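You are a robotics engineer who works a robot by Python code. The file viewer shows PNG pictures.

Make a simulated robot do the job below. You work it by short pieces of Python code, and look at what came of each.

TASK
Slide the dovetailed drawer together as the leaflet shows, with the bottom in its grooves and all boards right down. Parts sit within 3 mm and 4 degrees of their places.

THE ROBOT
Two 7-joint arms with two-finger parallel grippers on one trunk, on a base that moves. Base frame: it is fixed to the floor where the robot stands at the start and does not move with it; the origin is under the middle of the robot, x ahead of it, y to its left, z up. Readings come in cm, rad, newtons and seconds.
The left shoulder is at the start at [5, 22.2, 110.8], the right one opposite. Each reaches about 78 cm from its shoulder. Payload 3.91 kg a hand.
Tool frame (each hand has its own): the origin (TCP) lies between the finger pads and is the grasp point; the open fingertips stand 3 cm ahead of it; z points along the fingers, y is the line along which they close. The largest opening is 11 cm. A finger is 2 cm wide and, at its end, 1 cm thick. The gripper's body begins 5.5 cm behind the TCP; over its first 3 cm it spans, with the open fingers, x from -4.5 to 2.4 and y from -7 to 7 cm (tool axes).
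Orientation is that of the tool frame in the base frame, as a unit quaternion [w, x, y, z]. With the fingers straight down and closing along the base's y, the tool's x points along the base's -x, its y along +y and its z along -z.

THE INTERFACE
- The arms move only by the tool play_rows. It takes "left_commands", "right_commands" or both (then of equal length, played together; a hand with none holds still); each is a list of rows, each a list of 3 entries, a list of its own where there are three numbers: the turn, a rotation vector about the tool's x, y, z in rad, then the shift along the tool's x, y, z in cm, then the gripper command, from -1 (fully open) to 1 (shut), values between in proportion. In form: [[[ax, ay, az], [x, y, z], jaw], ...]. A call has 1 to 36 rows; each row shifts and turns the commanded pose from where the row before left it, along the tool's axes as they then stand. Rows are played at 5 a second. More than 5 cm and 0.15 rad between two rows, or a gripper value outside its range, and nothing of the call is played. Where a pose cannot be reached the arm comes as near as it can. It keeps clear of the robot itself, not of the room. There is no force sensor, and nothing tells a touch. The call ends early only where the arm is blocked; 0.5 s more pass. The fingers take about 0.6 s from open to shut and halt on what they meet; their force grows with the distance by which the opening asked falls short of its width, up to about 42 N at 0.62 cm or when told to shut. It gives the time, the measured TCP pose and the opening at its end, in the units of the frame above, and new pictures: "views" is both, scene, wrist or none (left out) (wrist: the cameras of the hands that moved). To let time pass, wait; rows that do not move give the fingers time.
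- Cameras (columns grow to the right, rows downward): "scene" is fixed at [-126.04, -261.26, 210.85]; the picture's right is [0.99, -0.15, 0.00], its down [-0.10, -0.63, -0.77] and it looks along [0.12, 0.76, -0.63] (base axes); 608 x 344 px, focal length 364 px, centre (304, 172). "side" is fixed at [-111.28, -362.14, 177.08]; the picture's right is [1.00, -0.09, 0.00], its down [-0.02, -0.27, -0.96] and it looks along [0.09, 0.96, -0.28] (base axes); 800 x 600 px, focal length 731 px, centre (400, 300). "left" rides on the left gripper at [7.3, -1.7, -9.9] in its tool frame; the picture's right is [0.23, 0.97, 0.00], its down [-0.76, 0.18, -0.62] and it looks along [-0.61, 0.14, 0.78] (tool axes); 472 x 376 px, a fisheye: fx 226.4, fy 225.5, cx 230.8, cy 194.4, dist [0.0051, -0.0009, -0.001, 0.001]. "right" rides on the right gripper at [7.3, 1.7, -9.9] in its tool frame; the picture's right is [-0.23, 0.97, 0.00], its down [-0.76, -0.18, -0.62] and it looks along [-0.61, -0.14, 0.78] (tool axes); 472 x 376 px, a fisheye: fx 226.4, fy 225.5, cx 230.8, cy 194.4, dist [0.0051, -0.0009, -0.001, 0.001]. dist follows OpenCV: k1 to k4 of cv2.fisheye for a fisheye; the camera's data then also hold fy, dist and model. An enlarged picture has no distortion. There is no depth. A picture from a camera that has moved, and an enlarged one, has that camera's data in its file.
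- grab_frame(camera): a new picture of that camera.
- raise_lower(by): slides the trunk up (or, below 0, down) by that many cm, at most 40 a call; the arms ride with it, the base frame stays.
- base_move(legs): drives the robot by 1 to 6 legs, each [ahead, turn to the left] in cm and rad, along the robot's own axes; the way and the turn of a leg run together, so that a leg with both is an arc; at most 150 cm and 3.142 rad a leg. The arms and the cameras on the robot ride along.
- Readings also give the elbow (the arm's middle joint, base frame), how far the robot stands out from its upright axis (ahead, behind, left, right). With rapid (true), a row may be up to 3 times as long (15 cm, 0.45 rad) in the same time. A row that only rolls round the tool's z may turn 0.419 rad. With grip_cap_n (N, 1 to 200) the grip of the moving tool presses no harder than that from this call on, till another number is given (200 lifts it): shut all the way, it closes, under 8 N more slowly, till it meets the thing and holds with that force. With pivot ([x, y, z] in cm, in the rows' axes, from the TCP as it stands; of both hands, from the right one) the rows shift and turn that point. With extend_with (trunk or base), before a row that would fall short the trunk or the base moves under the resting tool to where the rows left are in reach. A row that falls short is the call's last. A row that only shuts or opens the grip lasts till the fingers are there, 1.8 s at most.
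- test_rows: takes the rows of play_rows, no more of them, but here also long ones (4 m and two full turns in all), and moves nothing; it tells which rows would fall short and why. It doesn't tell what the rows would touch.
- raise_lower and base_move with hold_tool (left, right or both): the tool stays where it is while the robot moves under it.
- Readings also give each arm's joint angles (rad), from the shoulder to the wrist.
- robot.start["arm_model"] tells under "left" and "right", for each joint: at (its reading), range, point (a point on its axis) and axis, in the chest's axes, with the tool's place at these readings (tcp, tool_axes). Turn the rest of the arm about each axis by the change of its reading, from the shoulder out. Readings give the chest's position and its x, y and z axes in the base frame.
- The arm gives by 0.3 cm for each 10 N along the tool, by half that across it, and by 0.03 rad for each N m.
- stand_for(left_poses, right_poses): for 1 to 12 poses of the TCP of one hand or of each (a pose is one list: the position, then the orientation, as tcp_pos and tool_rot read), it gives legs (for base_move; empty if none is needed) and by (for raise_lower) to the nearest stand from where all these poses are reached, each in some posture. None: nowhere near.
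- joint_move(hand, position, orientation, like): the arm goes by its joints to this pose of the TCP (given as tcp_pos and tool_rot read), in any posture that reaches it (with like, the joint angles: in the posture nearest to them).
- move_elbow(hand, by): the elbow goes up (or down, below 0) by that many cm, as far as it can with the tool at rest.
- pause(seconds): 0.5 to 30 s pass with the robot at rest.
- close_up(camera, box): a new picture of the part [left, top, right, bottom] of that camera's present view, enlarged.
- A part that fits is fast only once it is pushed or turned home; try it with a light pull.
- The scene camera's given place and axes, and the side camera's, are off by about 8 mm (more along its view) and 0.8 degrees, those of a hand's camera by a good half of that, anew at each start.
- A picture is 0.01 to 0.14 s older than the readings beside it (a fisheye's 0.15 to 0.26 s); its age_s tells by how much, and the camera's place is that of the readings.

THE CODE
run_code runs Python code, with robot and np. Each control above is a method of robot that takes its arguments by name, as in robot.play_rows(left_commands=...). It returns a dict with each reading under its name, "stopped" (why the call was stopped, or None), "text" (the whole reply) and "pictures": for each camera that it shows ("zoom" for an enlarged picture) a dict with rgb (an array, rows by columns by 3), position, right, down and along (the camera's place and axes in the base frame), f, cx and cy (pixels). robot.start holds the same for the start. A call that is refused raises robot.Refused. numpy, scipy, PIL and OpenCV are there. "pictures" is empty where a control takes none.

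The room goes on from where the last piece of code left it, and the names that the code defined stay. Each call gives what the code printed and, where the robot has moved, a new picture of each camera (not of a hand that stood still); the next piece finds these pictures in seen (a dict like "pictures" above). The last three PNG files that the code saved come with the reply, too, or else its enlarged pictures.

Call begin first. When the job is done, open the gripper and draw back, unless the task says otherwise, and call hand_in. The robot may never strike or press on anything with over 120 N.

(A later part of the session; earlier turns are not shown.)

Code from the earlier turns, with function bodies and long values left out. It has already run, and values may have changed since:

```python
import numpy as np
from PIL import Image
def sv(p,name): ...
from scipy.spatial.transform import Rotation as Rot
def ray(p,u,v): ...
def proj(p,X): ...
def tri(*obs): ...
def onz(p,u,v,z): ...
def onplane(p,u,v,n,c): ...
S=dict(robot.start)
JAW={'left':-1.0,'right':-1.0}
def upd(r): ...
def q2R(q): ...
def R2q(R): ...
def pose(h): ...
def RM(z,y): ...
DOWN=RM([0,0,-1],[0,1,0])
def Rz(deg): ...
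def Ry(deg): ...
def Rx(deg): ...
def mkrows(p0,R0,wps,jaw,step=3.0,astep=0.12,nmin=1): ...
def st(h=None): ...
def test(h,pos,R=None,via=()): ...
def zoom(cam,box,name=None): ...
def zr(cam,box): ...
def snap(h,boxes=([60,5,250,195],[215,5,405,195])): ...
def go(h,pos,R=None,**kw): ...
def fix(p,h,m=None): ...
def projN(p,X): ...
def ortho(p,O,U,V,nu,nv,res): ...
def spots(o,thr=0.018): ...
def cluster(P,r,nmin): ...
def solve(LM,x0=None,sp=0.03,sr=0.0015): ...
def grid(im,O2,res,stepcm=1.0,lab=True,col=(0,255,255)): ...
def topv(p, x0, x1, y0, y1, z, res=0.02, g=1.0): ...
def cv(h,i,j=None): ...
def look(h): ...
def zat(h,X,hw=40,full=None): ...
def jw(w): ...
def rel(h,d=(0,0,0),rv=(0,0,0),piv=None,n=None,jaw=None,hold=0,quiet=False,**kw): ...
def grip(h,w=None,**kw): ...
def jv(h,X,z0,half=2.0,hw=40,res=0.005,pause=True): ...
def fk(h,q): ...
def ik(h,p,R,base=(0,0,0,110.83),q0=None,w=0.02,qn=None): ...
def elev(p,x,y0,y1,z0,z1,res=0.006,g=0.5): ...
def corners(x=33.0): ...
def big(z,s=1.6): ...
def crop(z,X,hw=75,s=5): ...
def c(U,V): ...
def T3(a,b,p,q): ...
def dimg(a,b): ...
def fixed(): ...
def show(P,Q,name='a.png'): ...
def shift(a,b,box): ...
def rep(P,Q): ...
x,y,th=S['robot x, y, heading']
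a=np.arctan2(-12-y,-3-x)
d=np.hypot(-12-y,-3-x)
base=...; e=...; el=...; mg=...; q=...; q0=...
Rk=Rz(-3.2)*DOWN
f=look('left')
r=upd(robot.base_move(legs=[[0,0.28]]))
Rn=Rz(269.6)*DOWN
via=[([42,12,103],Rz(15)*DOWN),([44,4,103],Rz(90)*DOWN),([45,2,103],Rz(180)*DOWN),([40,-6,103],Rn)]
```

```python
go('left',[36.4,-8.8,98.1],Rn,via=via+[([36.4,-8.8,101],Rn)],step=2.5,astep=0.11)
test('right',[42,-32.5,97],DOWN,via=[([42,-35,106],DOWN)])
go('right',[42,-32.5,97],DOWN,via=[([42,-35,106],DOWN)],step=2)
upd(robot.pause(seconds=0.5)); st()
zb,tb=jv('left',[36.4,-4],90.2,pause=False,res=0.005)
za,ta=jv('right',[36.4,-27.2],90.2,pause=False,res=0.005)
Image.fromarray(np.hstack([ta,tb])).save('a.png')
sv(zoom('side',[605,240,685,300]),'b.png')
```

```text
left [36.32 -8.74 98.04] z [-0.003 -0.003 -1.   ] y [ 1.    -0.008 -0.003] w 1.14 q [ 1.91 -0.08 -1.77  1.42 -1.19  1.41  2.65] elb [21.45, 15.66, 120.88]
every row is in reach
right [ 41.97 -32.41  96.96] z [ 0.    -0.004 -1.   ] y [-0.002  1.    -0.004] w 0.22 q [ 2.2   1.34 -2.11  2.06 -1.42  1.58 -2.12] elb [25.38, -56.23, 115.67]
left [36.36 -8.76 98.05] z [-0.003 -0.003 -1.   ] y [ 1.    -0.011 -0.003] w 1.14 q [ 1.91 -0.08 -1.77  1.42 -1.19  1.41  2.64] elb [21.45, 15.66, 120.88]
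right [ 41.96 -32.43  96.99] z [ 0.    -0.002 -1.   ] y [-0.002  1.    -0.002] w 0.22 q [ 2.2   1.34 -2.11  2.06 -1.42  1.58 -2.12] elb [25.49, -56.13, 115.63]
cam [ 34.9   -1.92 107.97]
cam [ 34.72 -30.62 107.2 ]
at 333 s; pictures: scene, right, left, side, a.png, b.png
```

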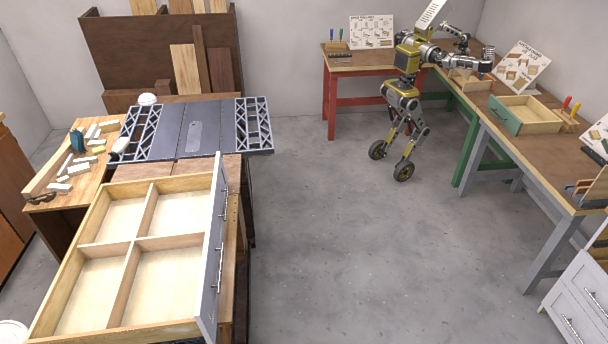

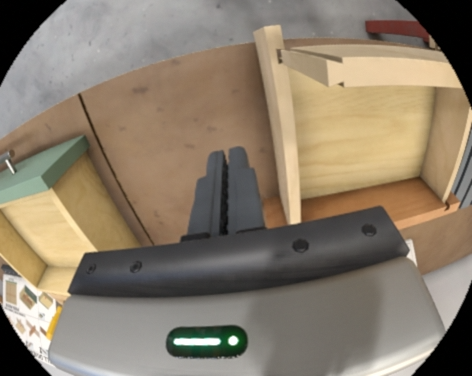

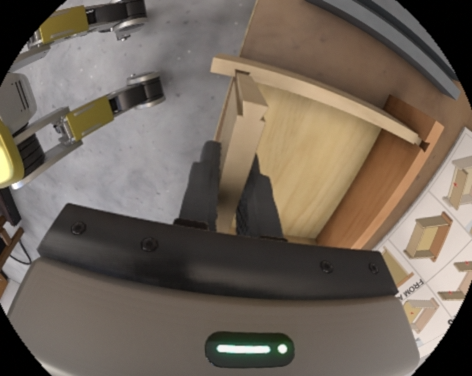

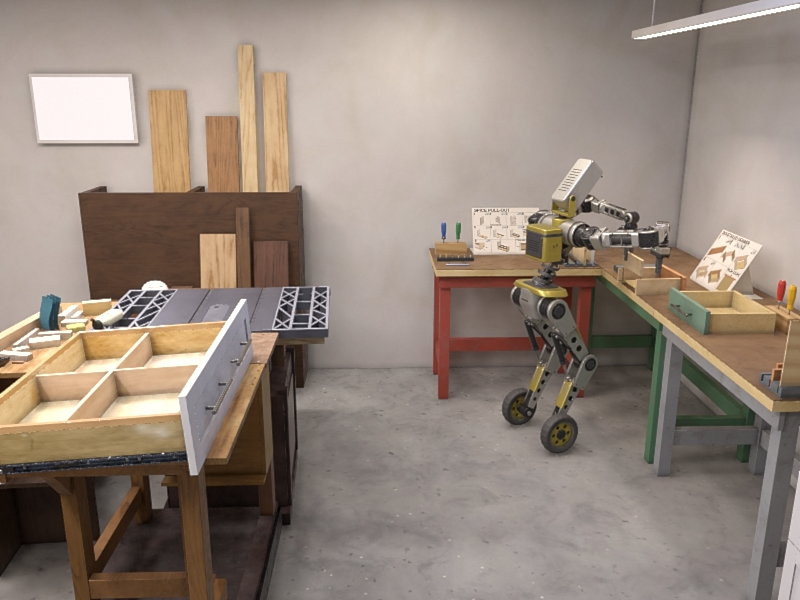

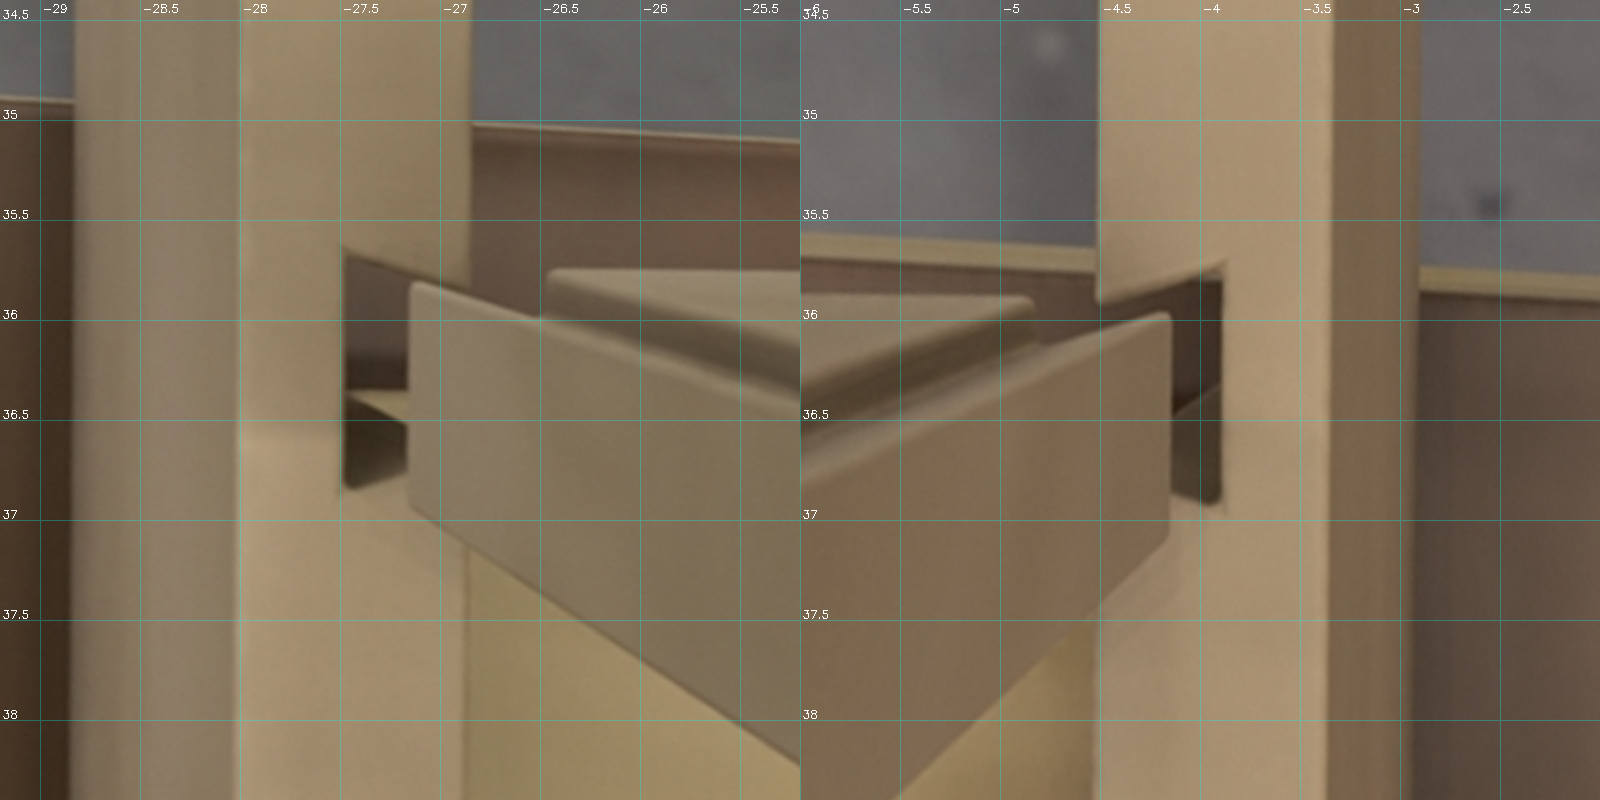

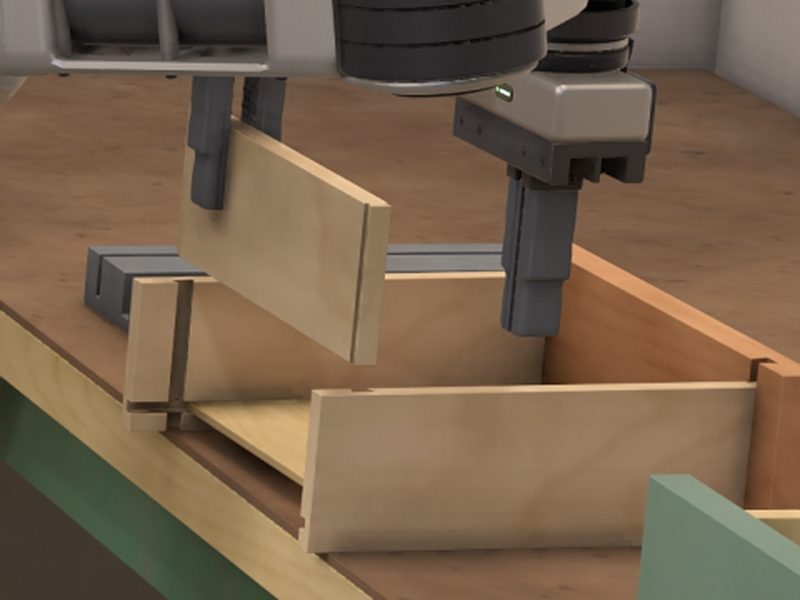

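```python
def both():
    upd(robot.pause(seconds=0.5))
    zb,tb=jv('left',[36.4,-4],90.2,half=1.5,pause=False,res=0.004)
    za,ta=jv('right',[36.4,-27.2],90.2,half=1.5,pause=False,res=0.004)
    return np.hstack([ta,tb])
rel('left',[-0.025,0.015,-1.1],rv=[0,-0.002,0.0038],piv=[36.3,-15.7,91.5],n=5)
Image.fromarray(both()).save('a.png')
sv(zoom('side',[615,258,655,288]),'b.png')
```

```text
left [36.35 -8.67 96.88] z [-0.003 -0.003 -1.   ] y [ 1.    -0.011 -0.003] w 1.14 q [ 1.9  -0.08 -1.79  1.42 -1.21  1.39  2.65] elb [21.52, 15.75, 120.25]
cam [ 34.98  -1.9  106.81]
cam [ 34.72 -30.62 107.21]
at 334 s; pictures: scene, left, side, a.png, b.png
```

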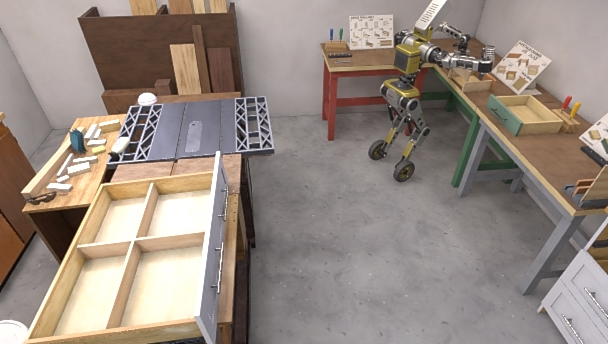

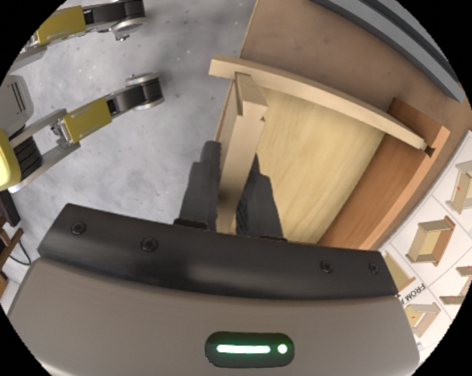

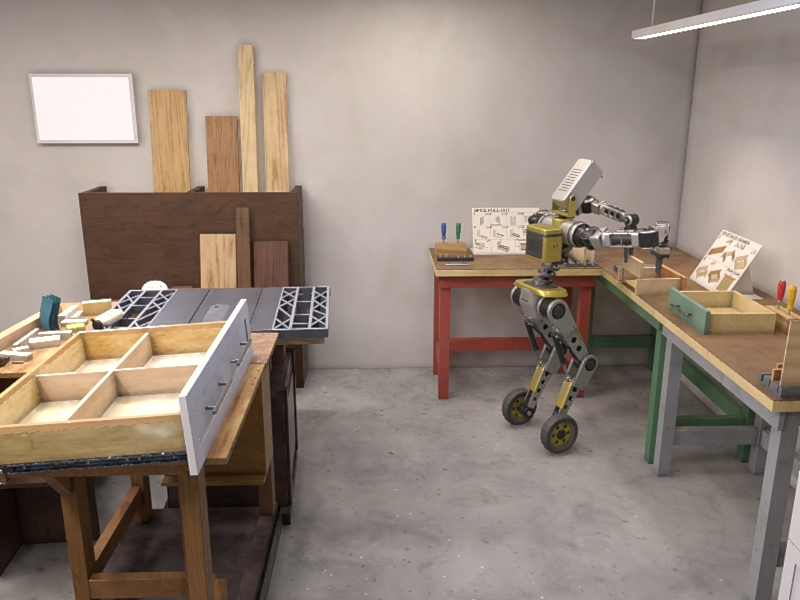

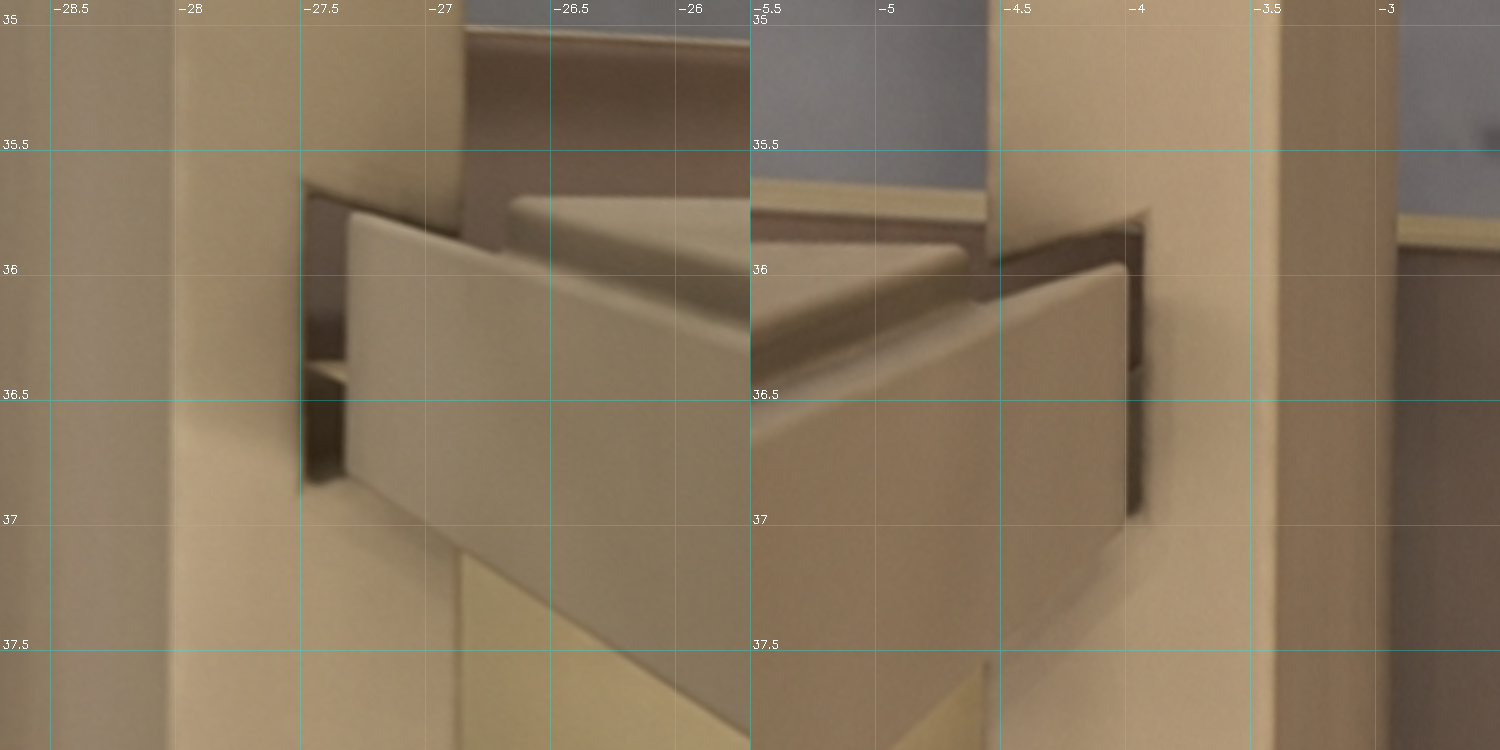

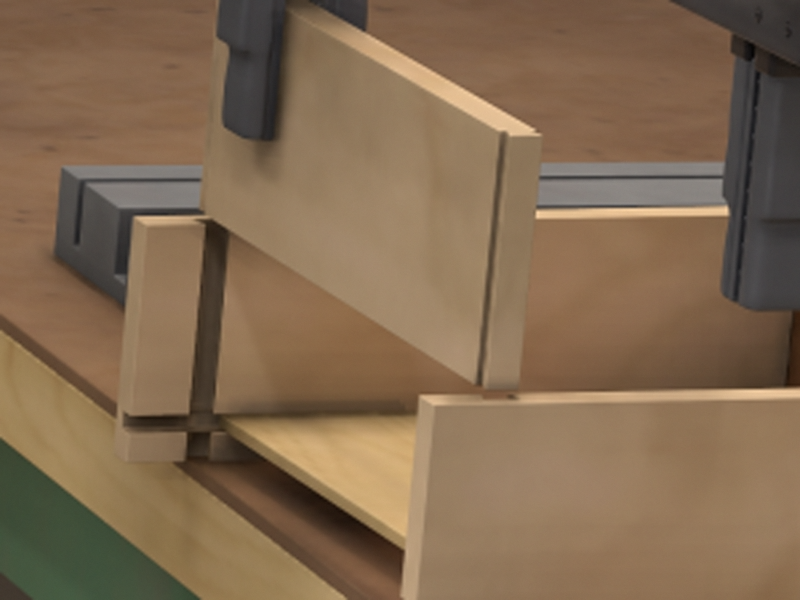

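```python
rel('left',[-0.035,-0.03,-0.03],rv=[0,0,0.0038],piv=[36.3,-15.7,90.4],n=3)
Image.fromarray(both()).save('a.png')
```

```text
left [36.3  -8.72 96.96] z [-0.003  0.003 -1.   ] y [ 1.    -0.003 -0.003] w 1.14 q [ 1.9  -0.08 -1.79  1.43 -1.21  1.39  2.66] elb [21.58, 15.83, 120.37]
cam [ 34.74  -1.95 106.78]
cam [ 34.72 -30.63 107.21]
at 336 s; pictures: scene, side, a.png
```

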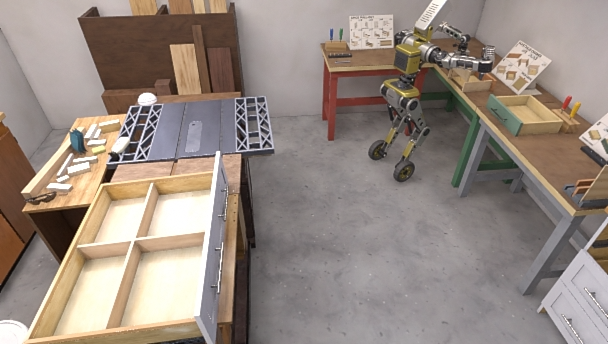

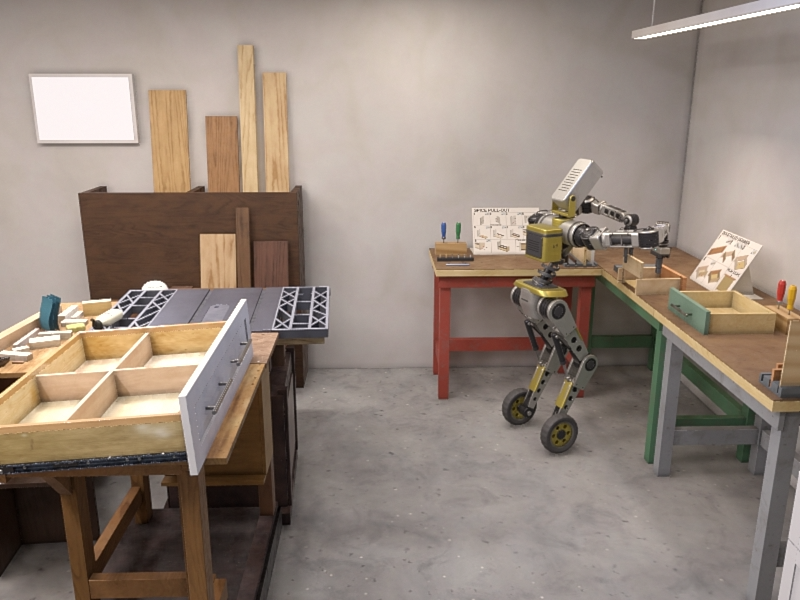

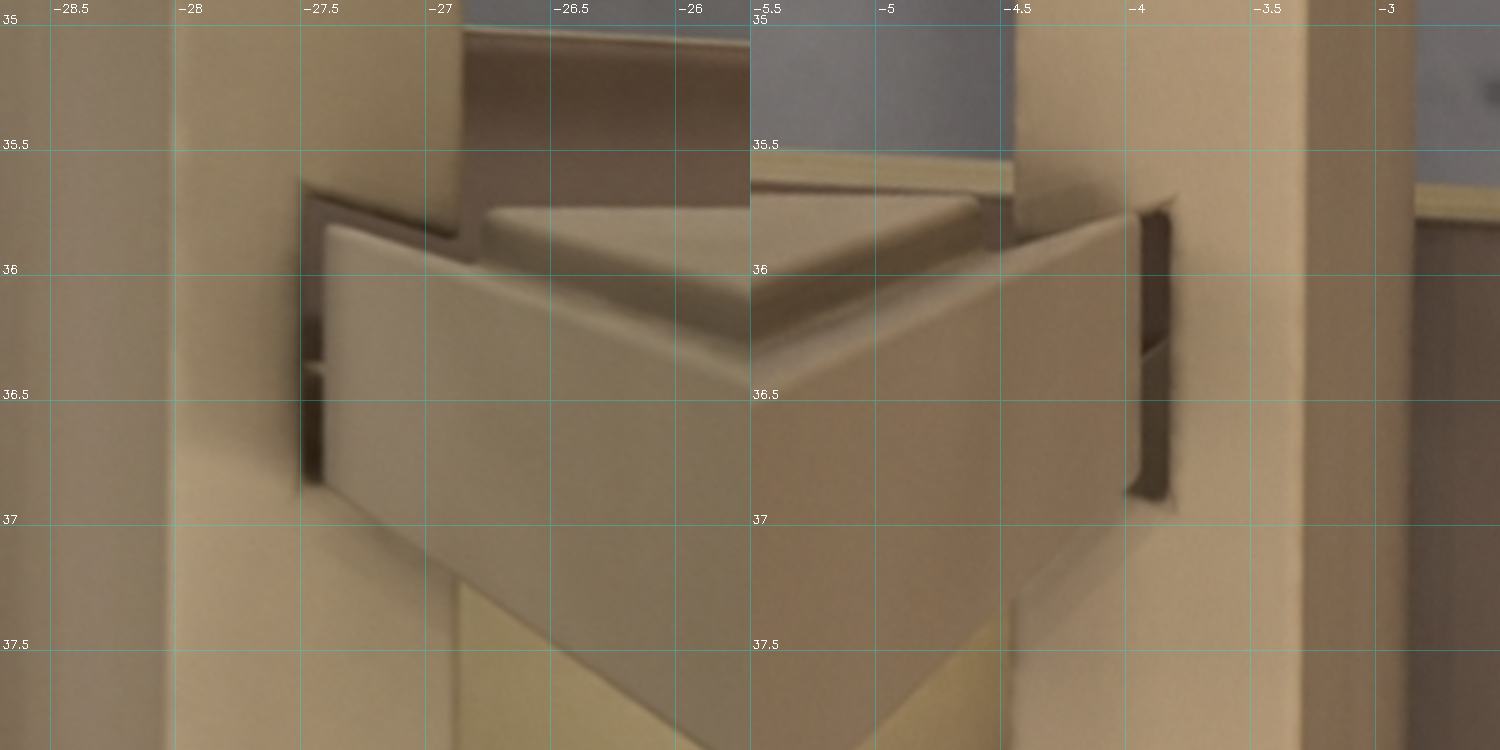

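```python
rel('left',[0.008,0.02,0],rv=[0,0,-0.004],piv=[36.3,-15.7,90.4],n=3)
Image.fromarray(both()).save('a.png')
```

```text
left [36.31 -8.71 96.96] z [-0.003  0.003 -1.   ] y [ 1.    -0.003 -0.003] w 1.14 q [ 1.9  -0.08 -1.79  1.43 -1.21  1.39  2.66] elb [21.58, 15.83, 120.37]
cam [ 34.74  -1.95 106.78]
cam [ 34.72 -30.63 107.21]
at 337 s; pictures: scene, side, a.png
```

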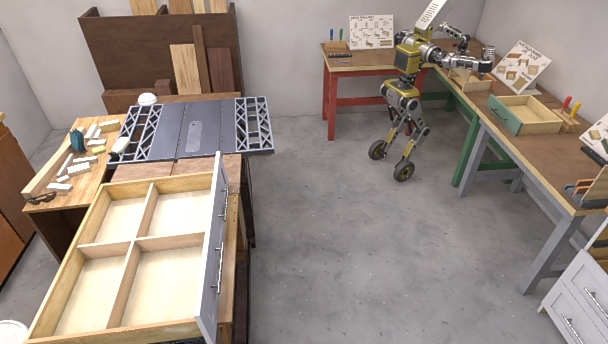

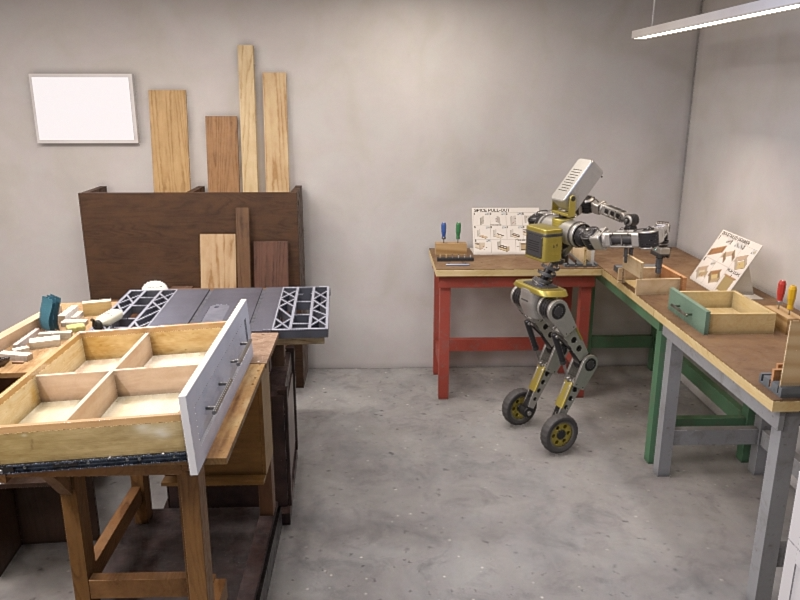

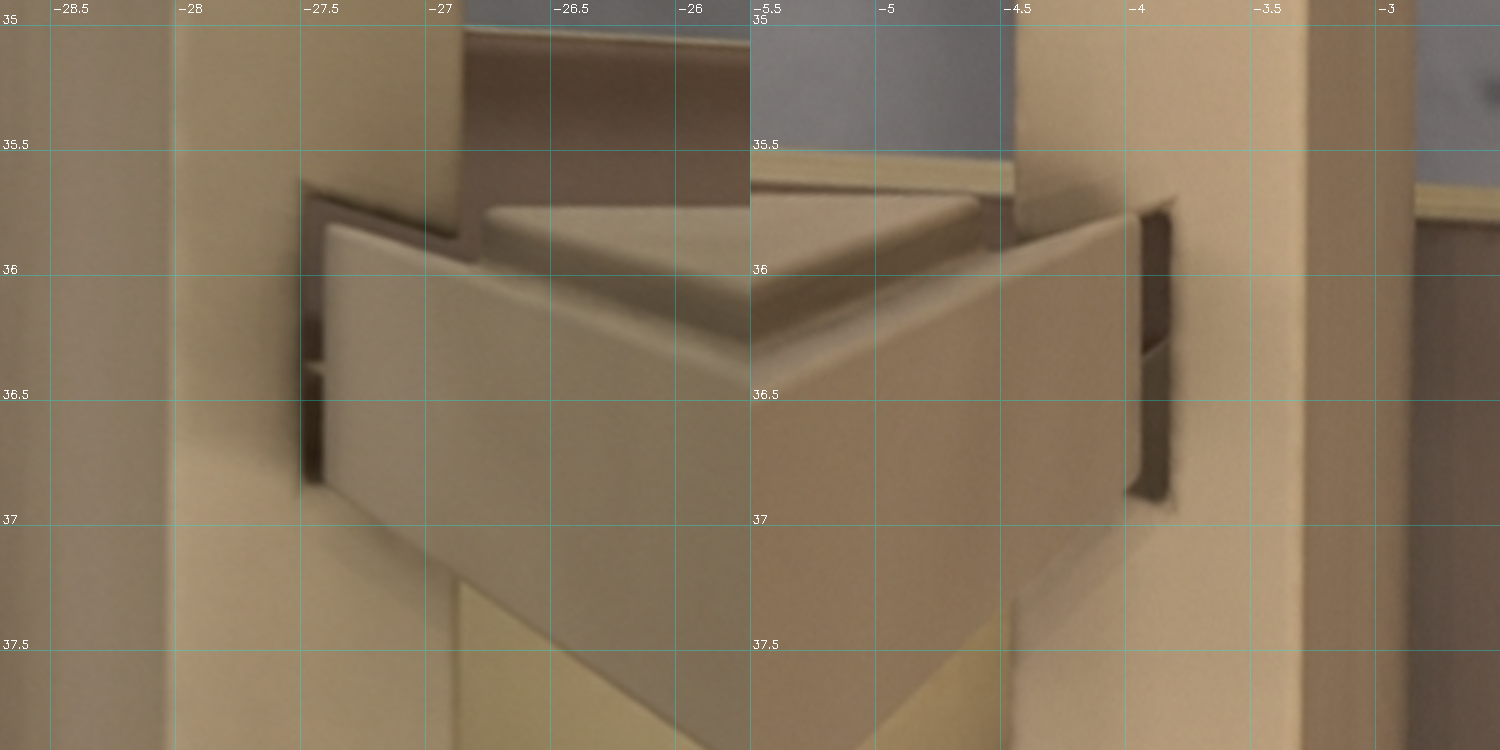

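```python
rel('left',[0,0,0.5],n=2,quiet=True)
rel('left',[0,0,-0.55],n=4)
Image.fromarray(both()).save('a.png')
```

```text
left [36.35 -8.82 96.87] z [-0.003  0.003 -1.   ] y [ 1.    -0.003 -0.003] w 1.14 q [ 1.9  -0.08 -1.79  1.42 -1.21  1.39  2.66] elb [21.55, 15.79, 120.07]
cam [ 34.79  -1.93 106.73]
cam [ 34.72 -30.62 107.21]
at 339 s; pictures: scene, side, a.png
```

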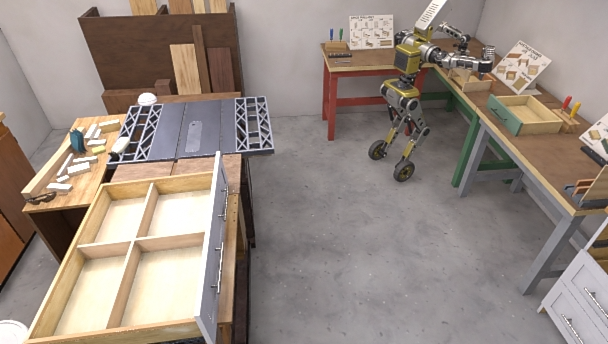

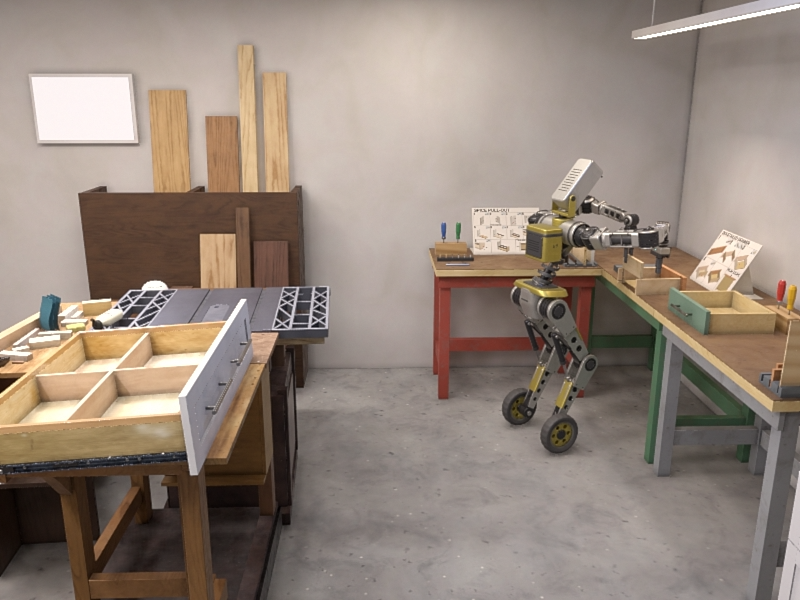

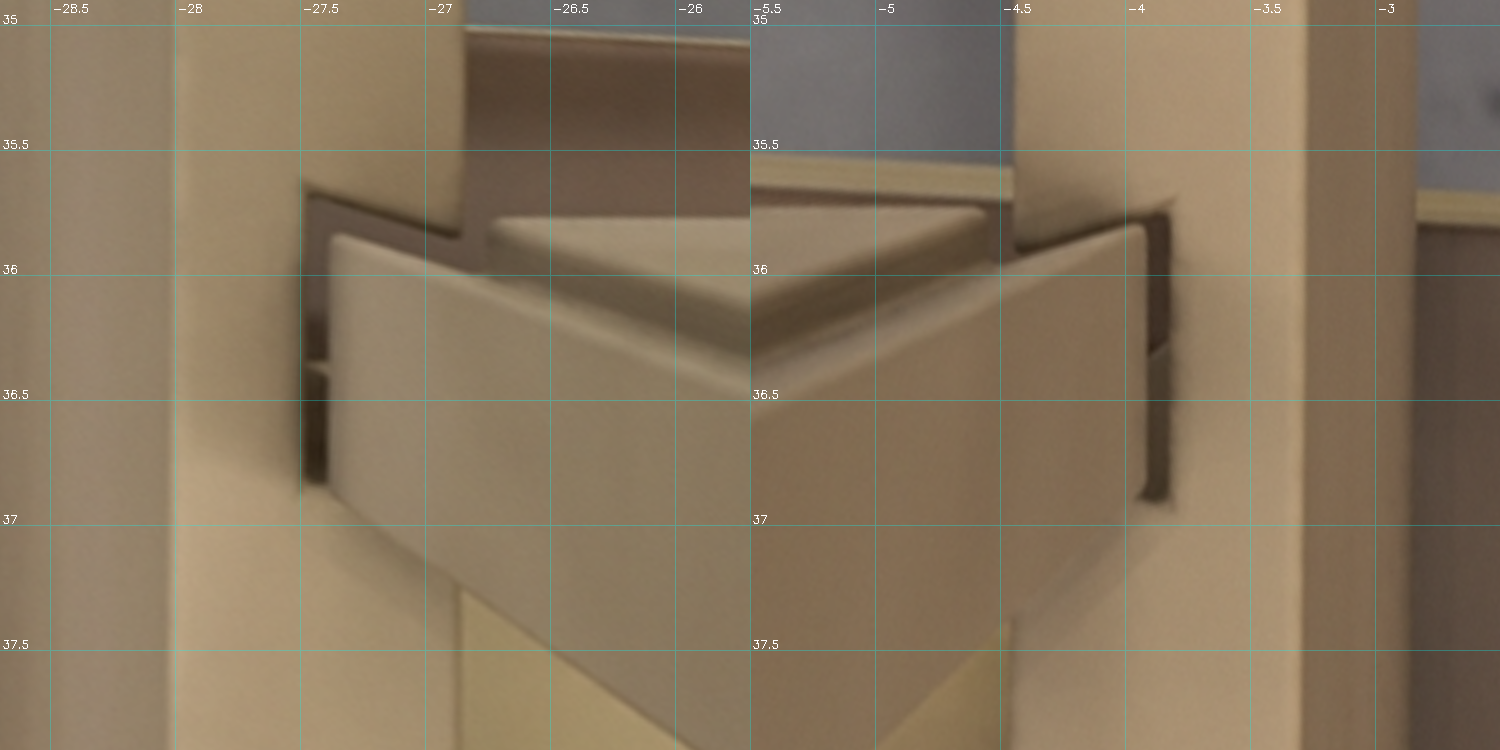

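```python
rel('left',[0,0,0.3],rv=[0,0,-0.003],n=2,quiet=True)
rel('left',[0,0,-0.3],n=4)
Image.fromarray(both()).save('a.png')
```

```text
left [36.33 -8.74 96.79] z [-0.003  0.003 -1.   ] y [ 1.    -0.003 -0.003] w 1.14 q [ 1.9  -0.08 -1.79  1.42 -1.21  1.39  2.66] elb [21.23, 15.66, 120.33]
cam [ 34.86  -2.03 106.87]
cam [ 34.72 -30.62 107.21]
at 342 s; pictures: scene, side, a.png
```

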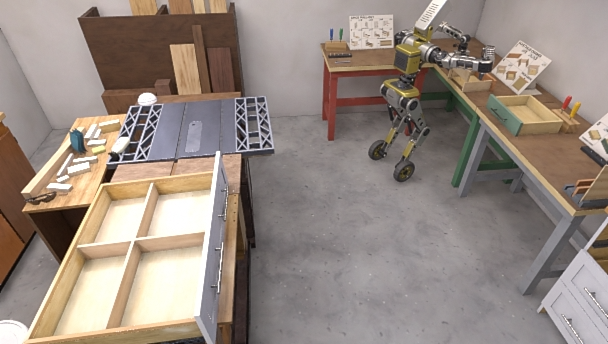

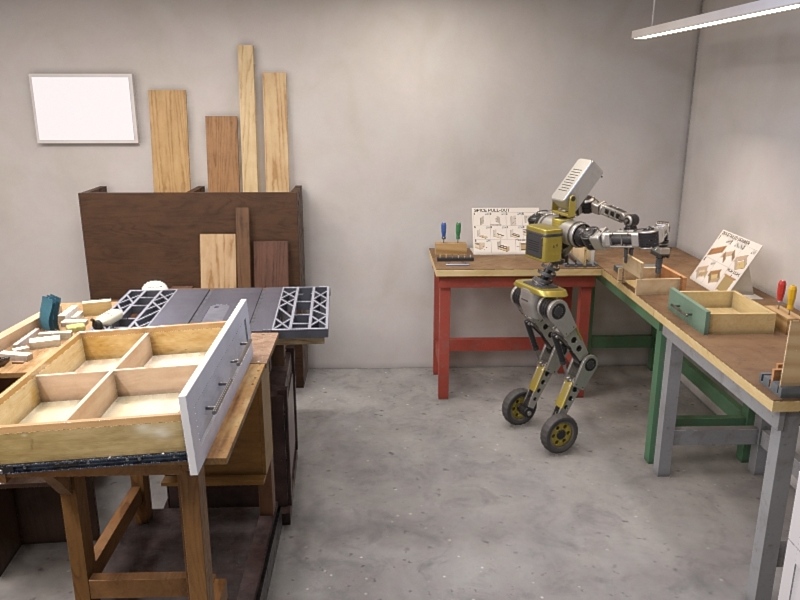

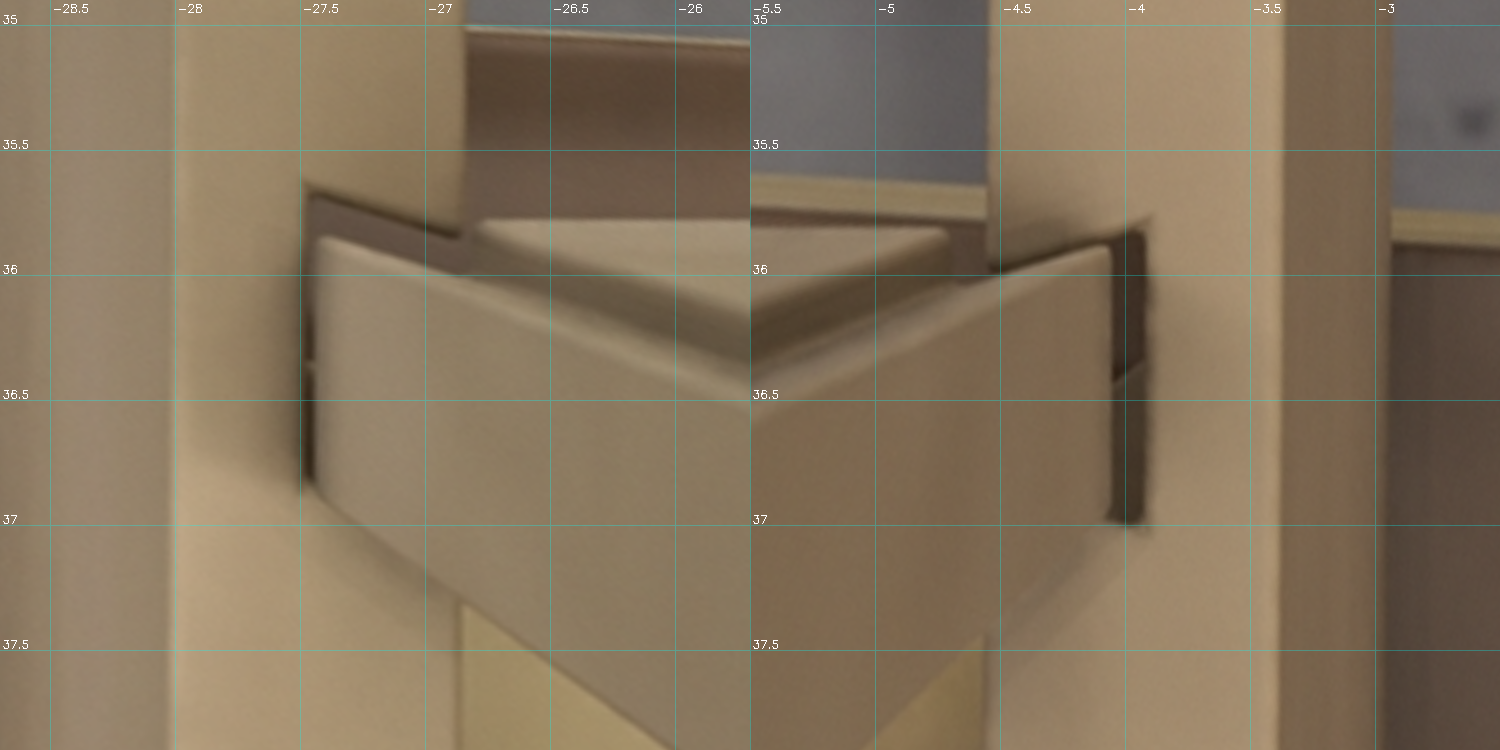

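```python
rel('left',[0,0.035,0.3],rv=[0,0,-0.003],n=2,quiet=True)
rel('left',[0,0,-0.3],n=4)
Image.fromarray(both()).save('a.png')
```

```text
left [36.3  -8.77 96.93] z [ 0.007  0.004 -1.   ] y [ 1.    -0.011  0.007] w 1.14 q [ 1.9  -0.08 -1.79  1.43 -1.21  1.39  2.66] elb [21.42, 15.47, 120.59]
cam [ 34.71  -1.88 106.83]
cam [ 34.72 -30.62 107.21]
at 344 s; pictures: scene, side, a.png
```

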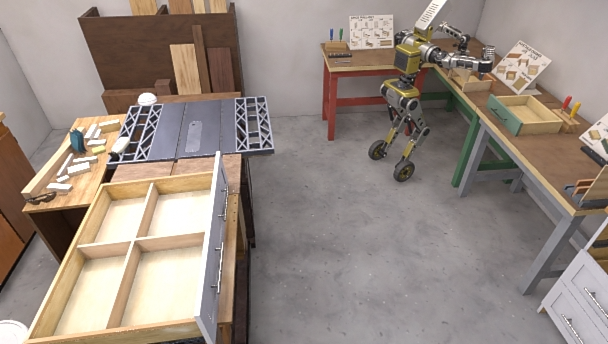

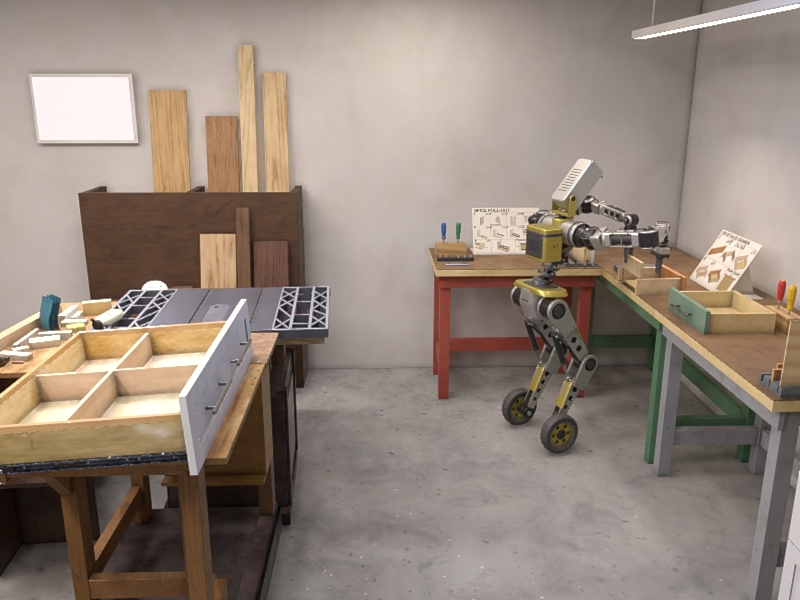

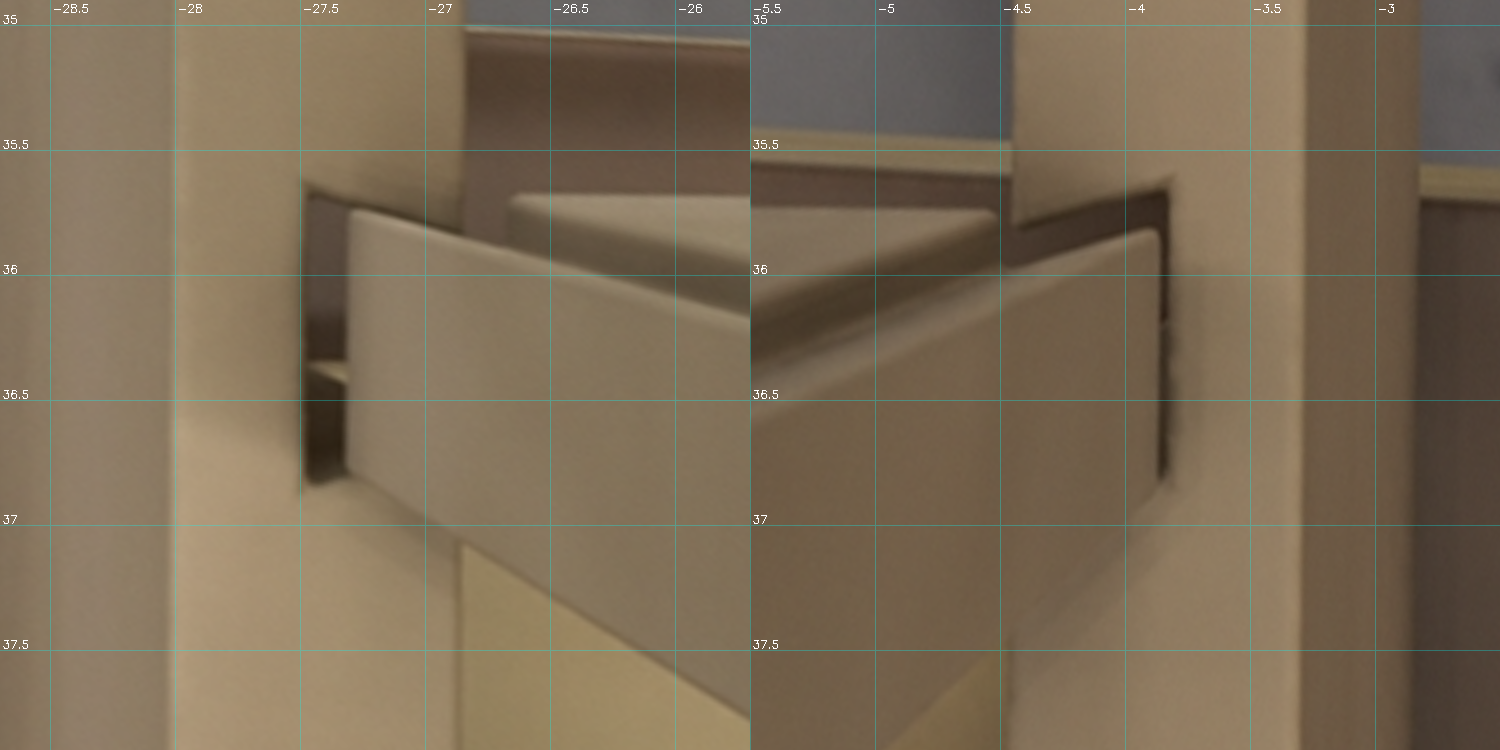

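```python
def jog(h,d,rv,piv,off=(0,0,0.8),orv=(0,0,-0.04)):
    p0,R0=pose(h);dR=Rot.from_rotvec(rv);piv=np.array(piv,float)
    p1=piv+dR.apply(p0-piv)+np.array(d,float);R1=dR*R0
    rows=mkrows(p0,R0,[(p0+off,R0),(p1+np.array(off)+[0.3,0.3,0],Rot.from_rotvec(orv)*R1)],JAW[h],3,0.12)
    rows+=[[[0,0,0],[0,0,0],JAW[h]]]
    rows+=mkrows(p1+np.array(off)+[0.3,0.3,0],Rot.from_rotvec(orv)*R1,[(p1+off,R1)],JAW[h],3,0.12)
    rows+=[[[0,0,0],[0,0,0],JAW[h]]]*3
    rows+=mkrows(p1+off,R1,[(p1,R1)],JAW[h],0.4,0.12)
    r=upd(robot.play_rows(**{h+'_commands':rows})); st(h); return r
jog('left',[-0.04,-0.05,0],[0,0,0.0047],[36.3,-15.7,90.4])
Image.fromarray(both()).save('a.png')
```

```text
left [36.42 -8.78 96.87] z [ 0.003 -0.    -1.   ] y [ 1.    -0.01   0.003] w 1.14 q [ 1.91 -0.08 -1.78  1.43 -1.2   1.4   2.66] elb [21.36, 15.63, 119.97]
cam [ 34.65  -1.88 106.92]
cam [ 34.72 -30.62 107.21]
at 347 s; pictures: scene, side, a.png
```

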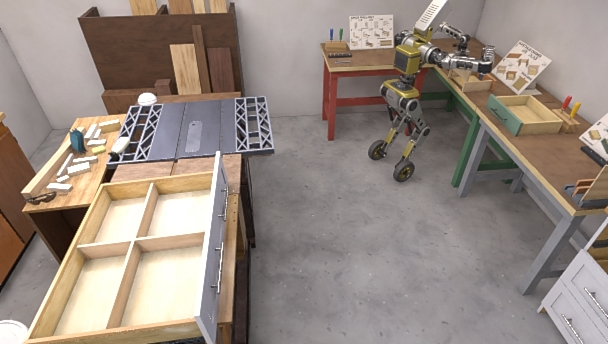

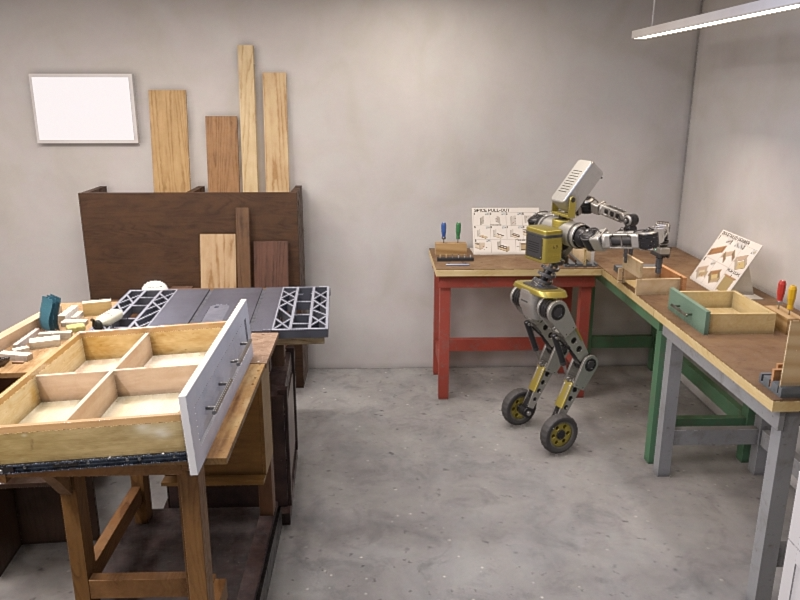

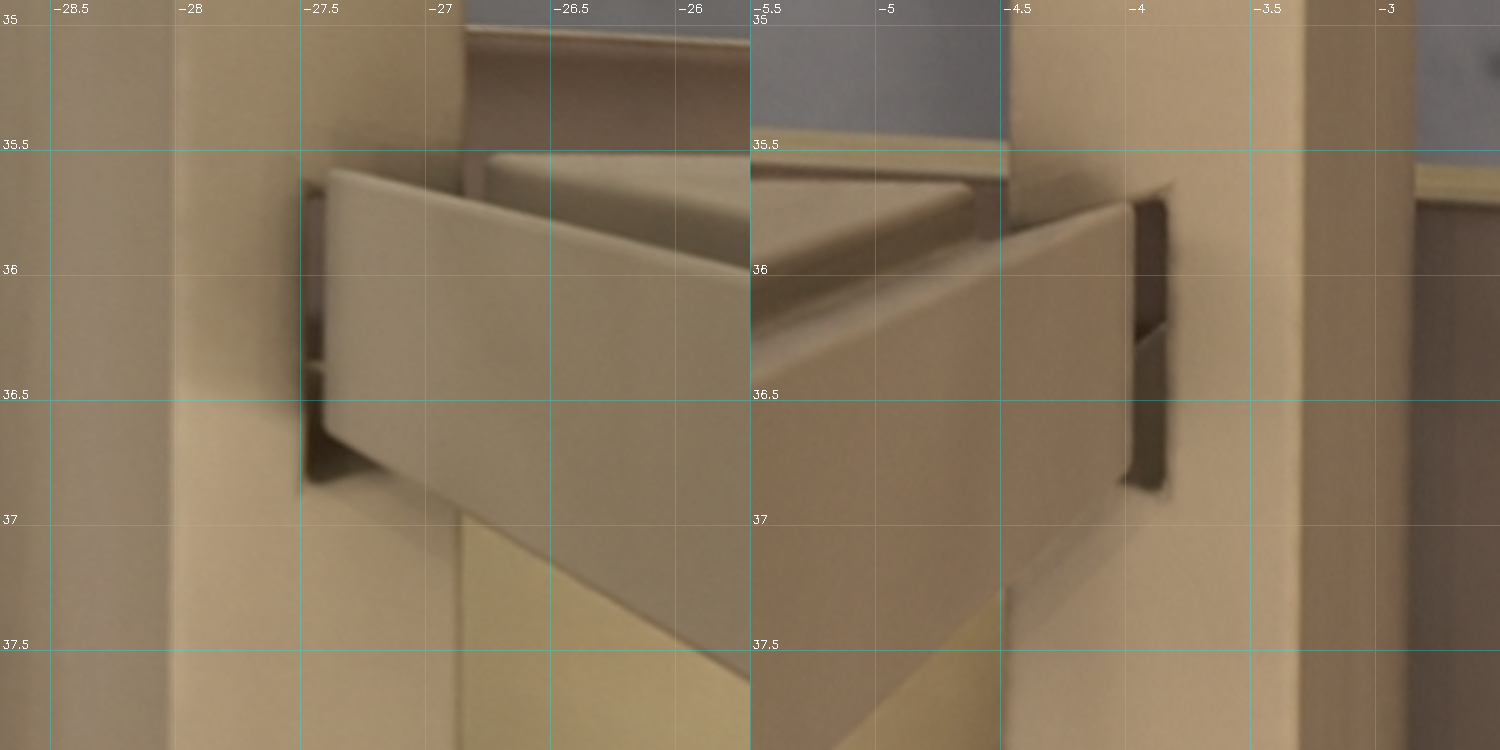

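```python
jog('left',[0.10,0.015,0],[0,0,0.0057],[36.3,-15.7,90.4])
Image.fromarray(both()).save('a.png')
```

```text
left [36.24 -8.75 96.93] z [ 0.  0. -1.] y [ 1.    -0.003  0.   ] w 1.14 q [ 1.91 -0.08 -1.78  1.43 -1.2   1.39  2.66] elb [21.36, 15.63, 119.97]
cam [ 34.58  -1.83 106.77]
cam [ 34.72 -30.62 107.21]
at 349 s; pictures: scene, side, a.png
```

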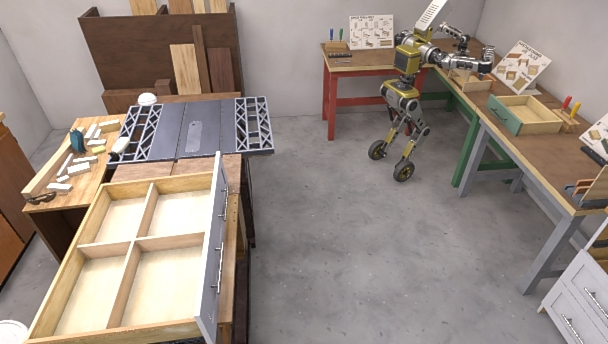

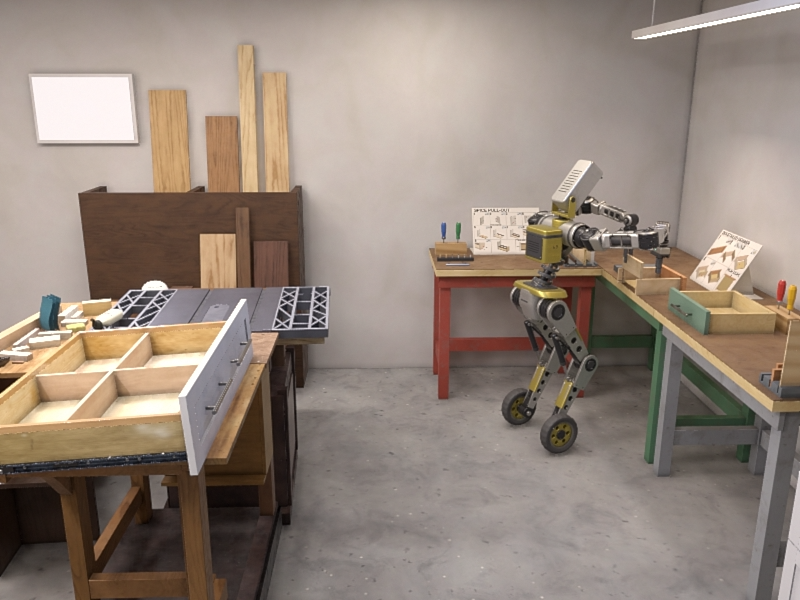

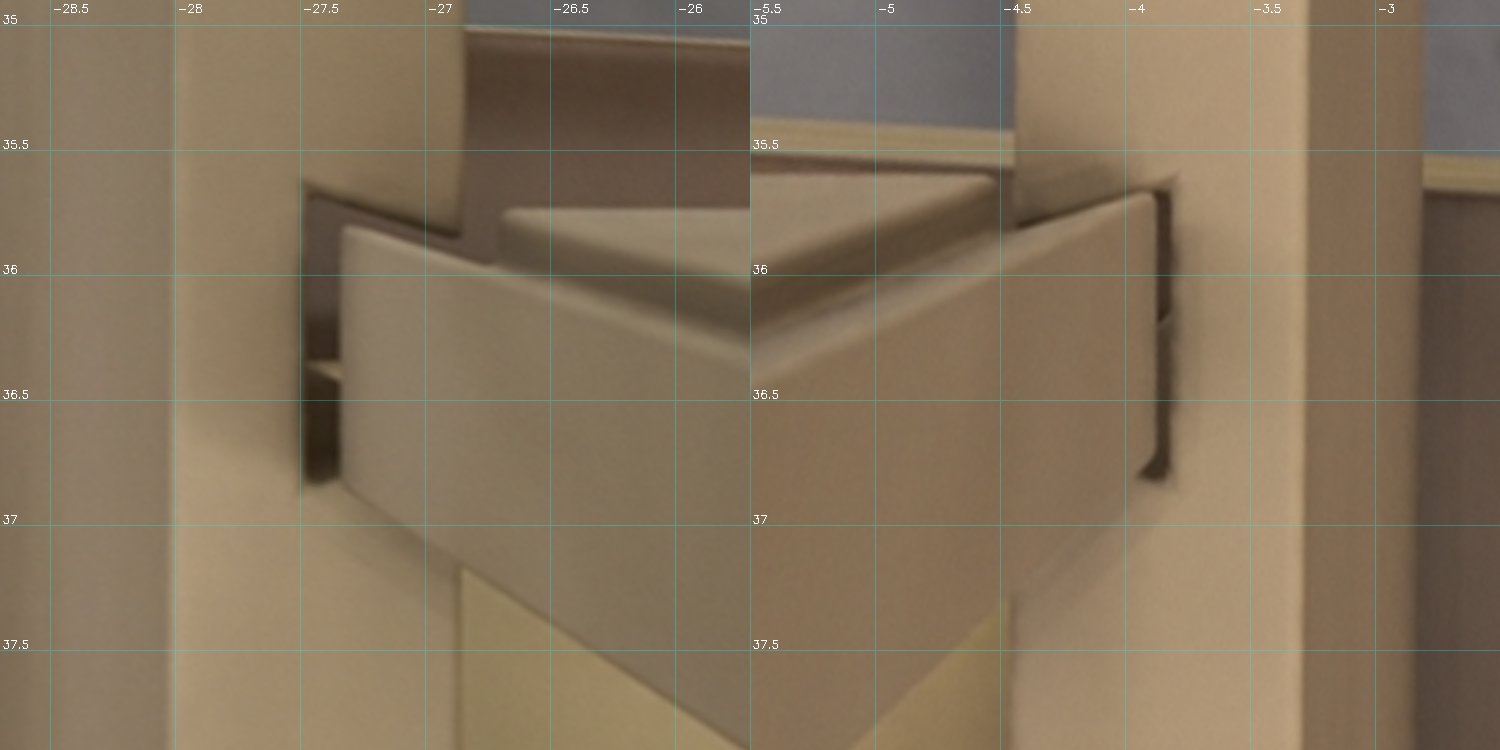

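```python
jog('left',[0.0,-0.025,0],[0,0,-0.003],[36.3,-15.7,90.4])
Image.fromarray(both()).save('a.png')
```

```text
left [36.34 -8.88 96.97] z [ 0.001 -0.001 -1.   ] y [ 1.    -0.006  0.001] w 1.14 q [ 1.91 -0.08 -1.78  1.42 -1.2   1.4   2.66] elb [21.47, 15.48, 120.08]
cam [ 34.79  -2.03 106.9 ]
cam [ 34.72 -30.62 107.21]
at 352 s; pictures: scene, side, a.png
```

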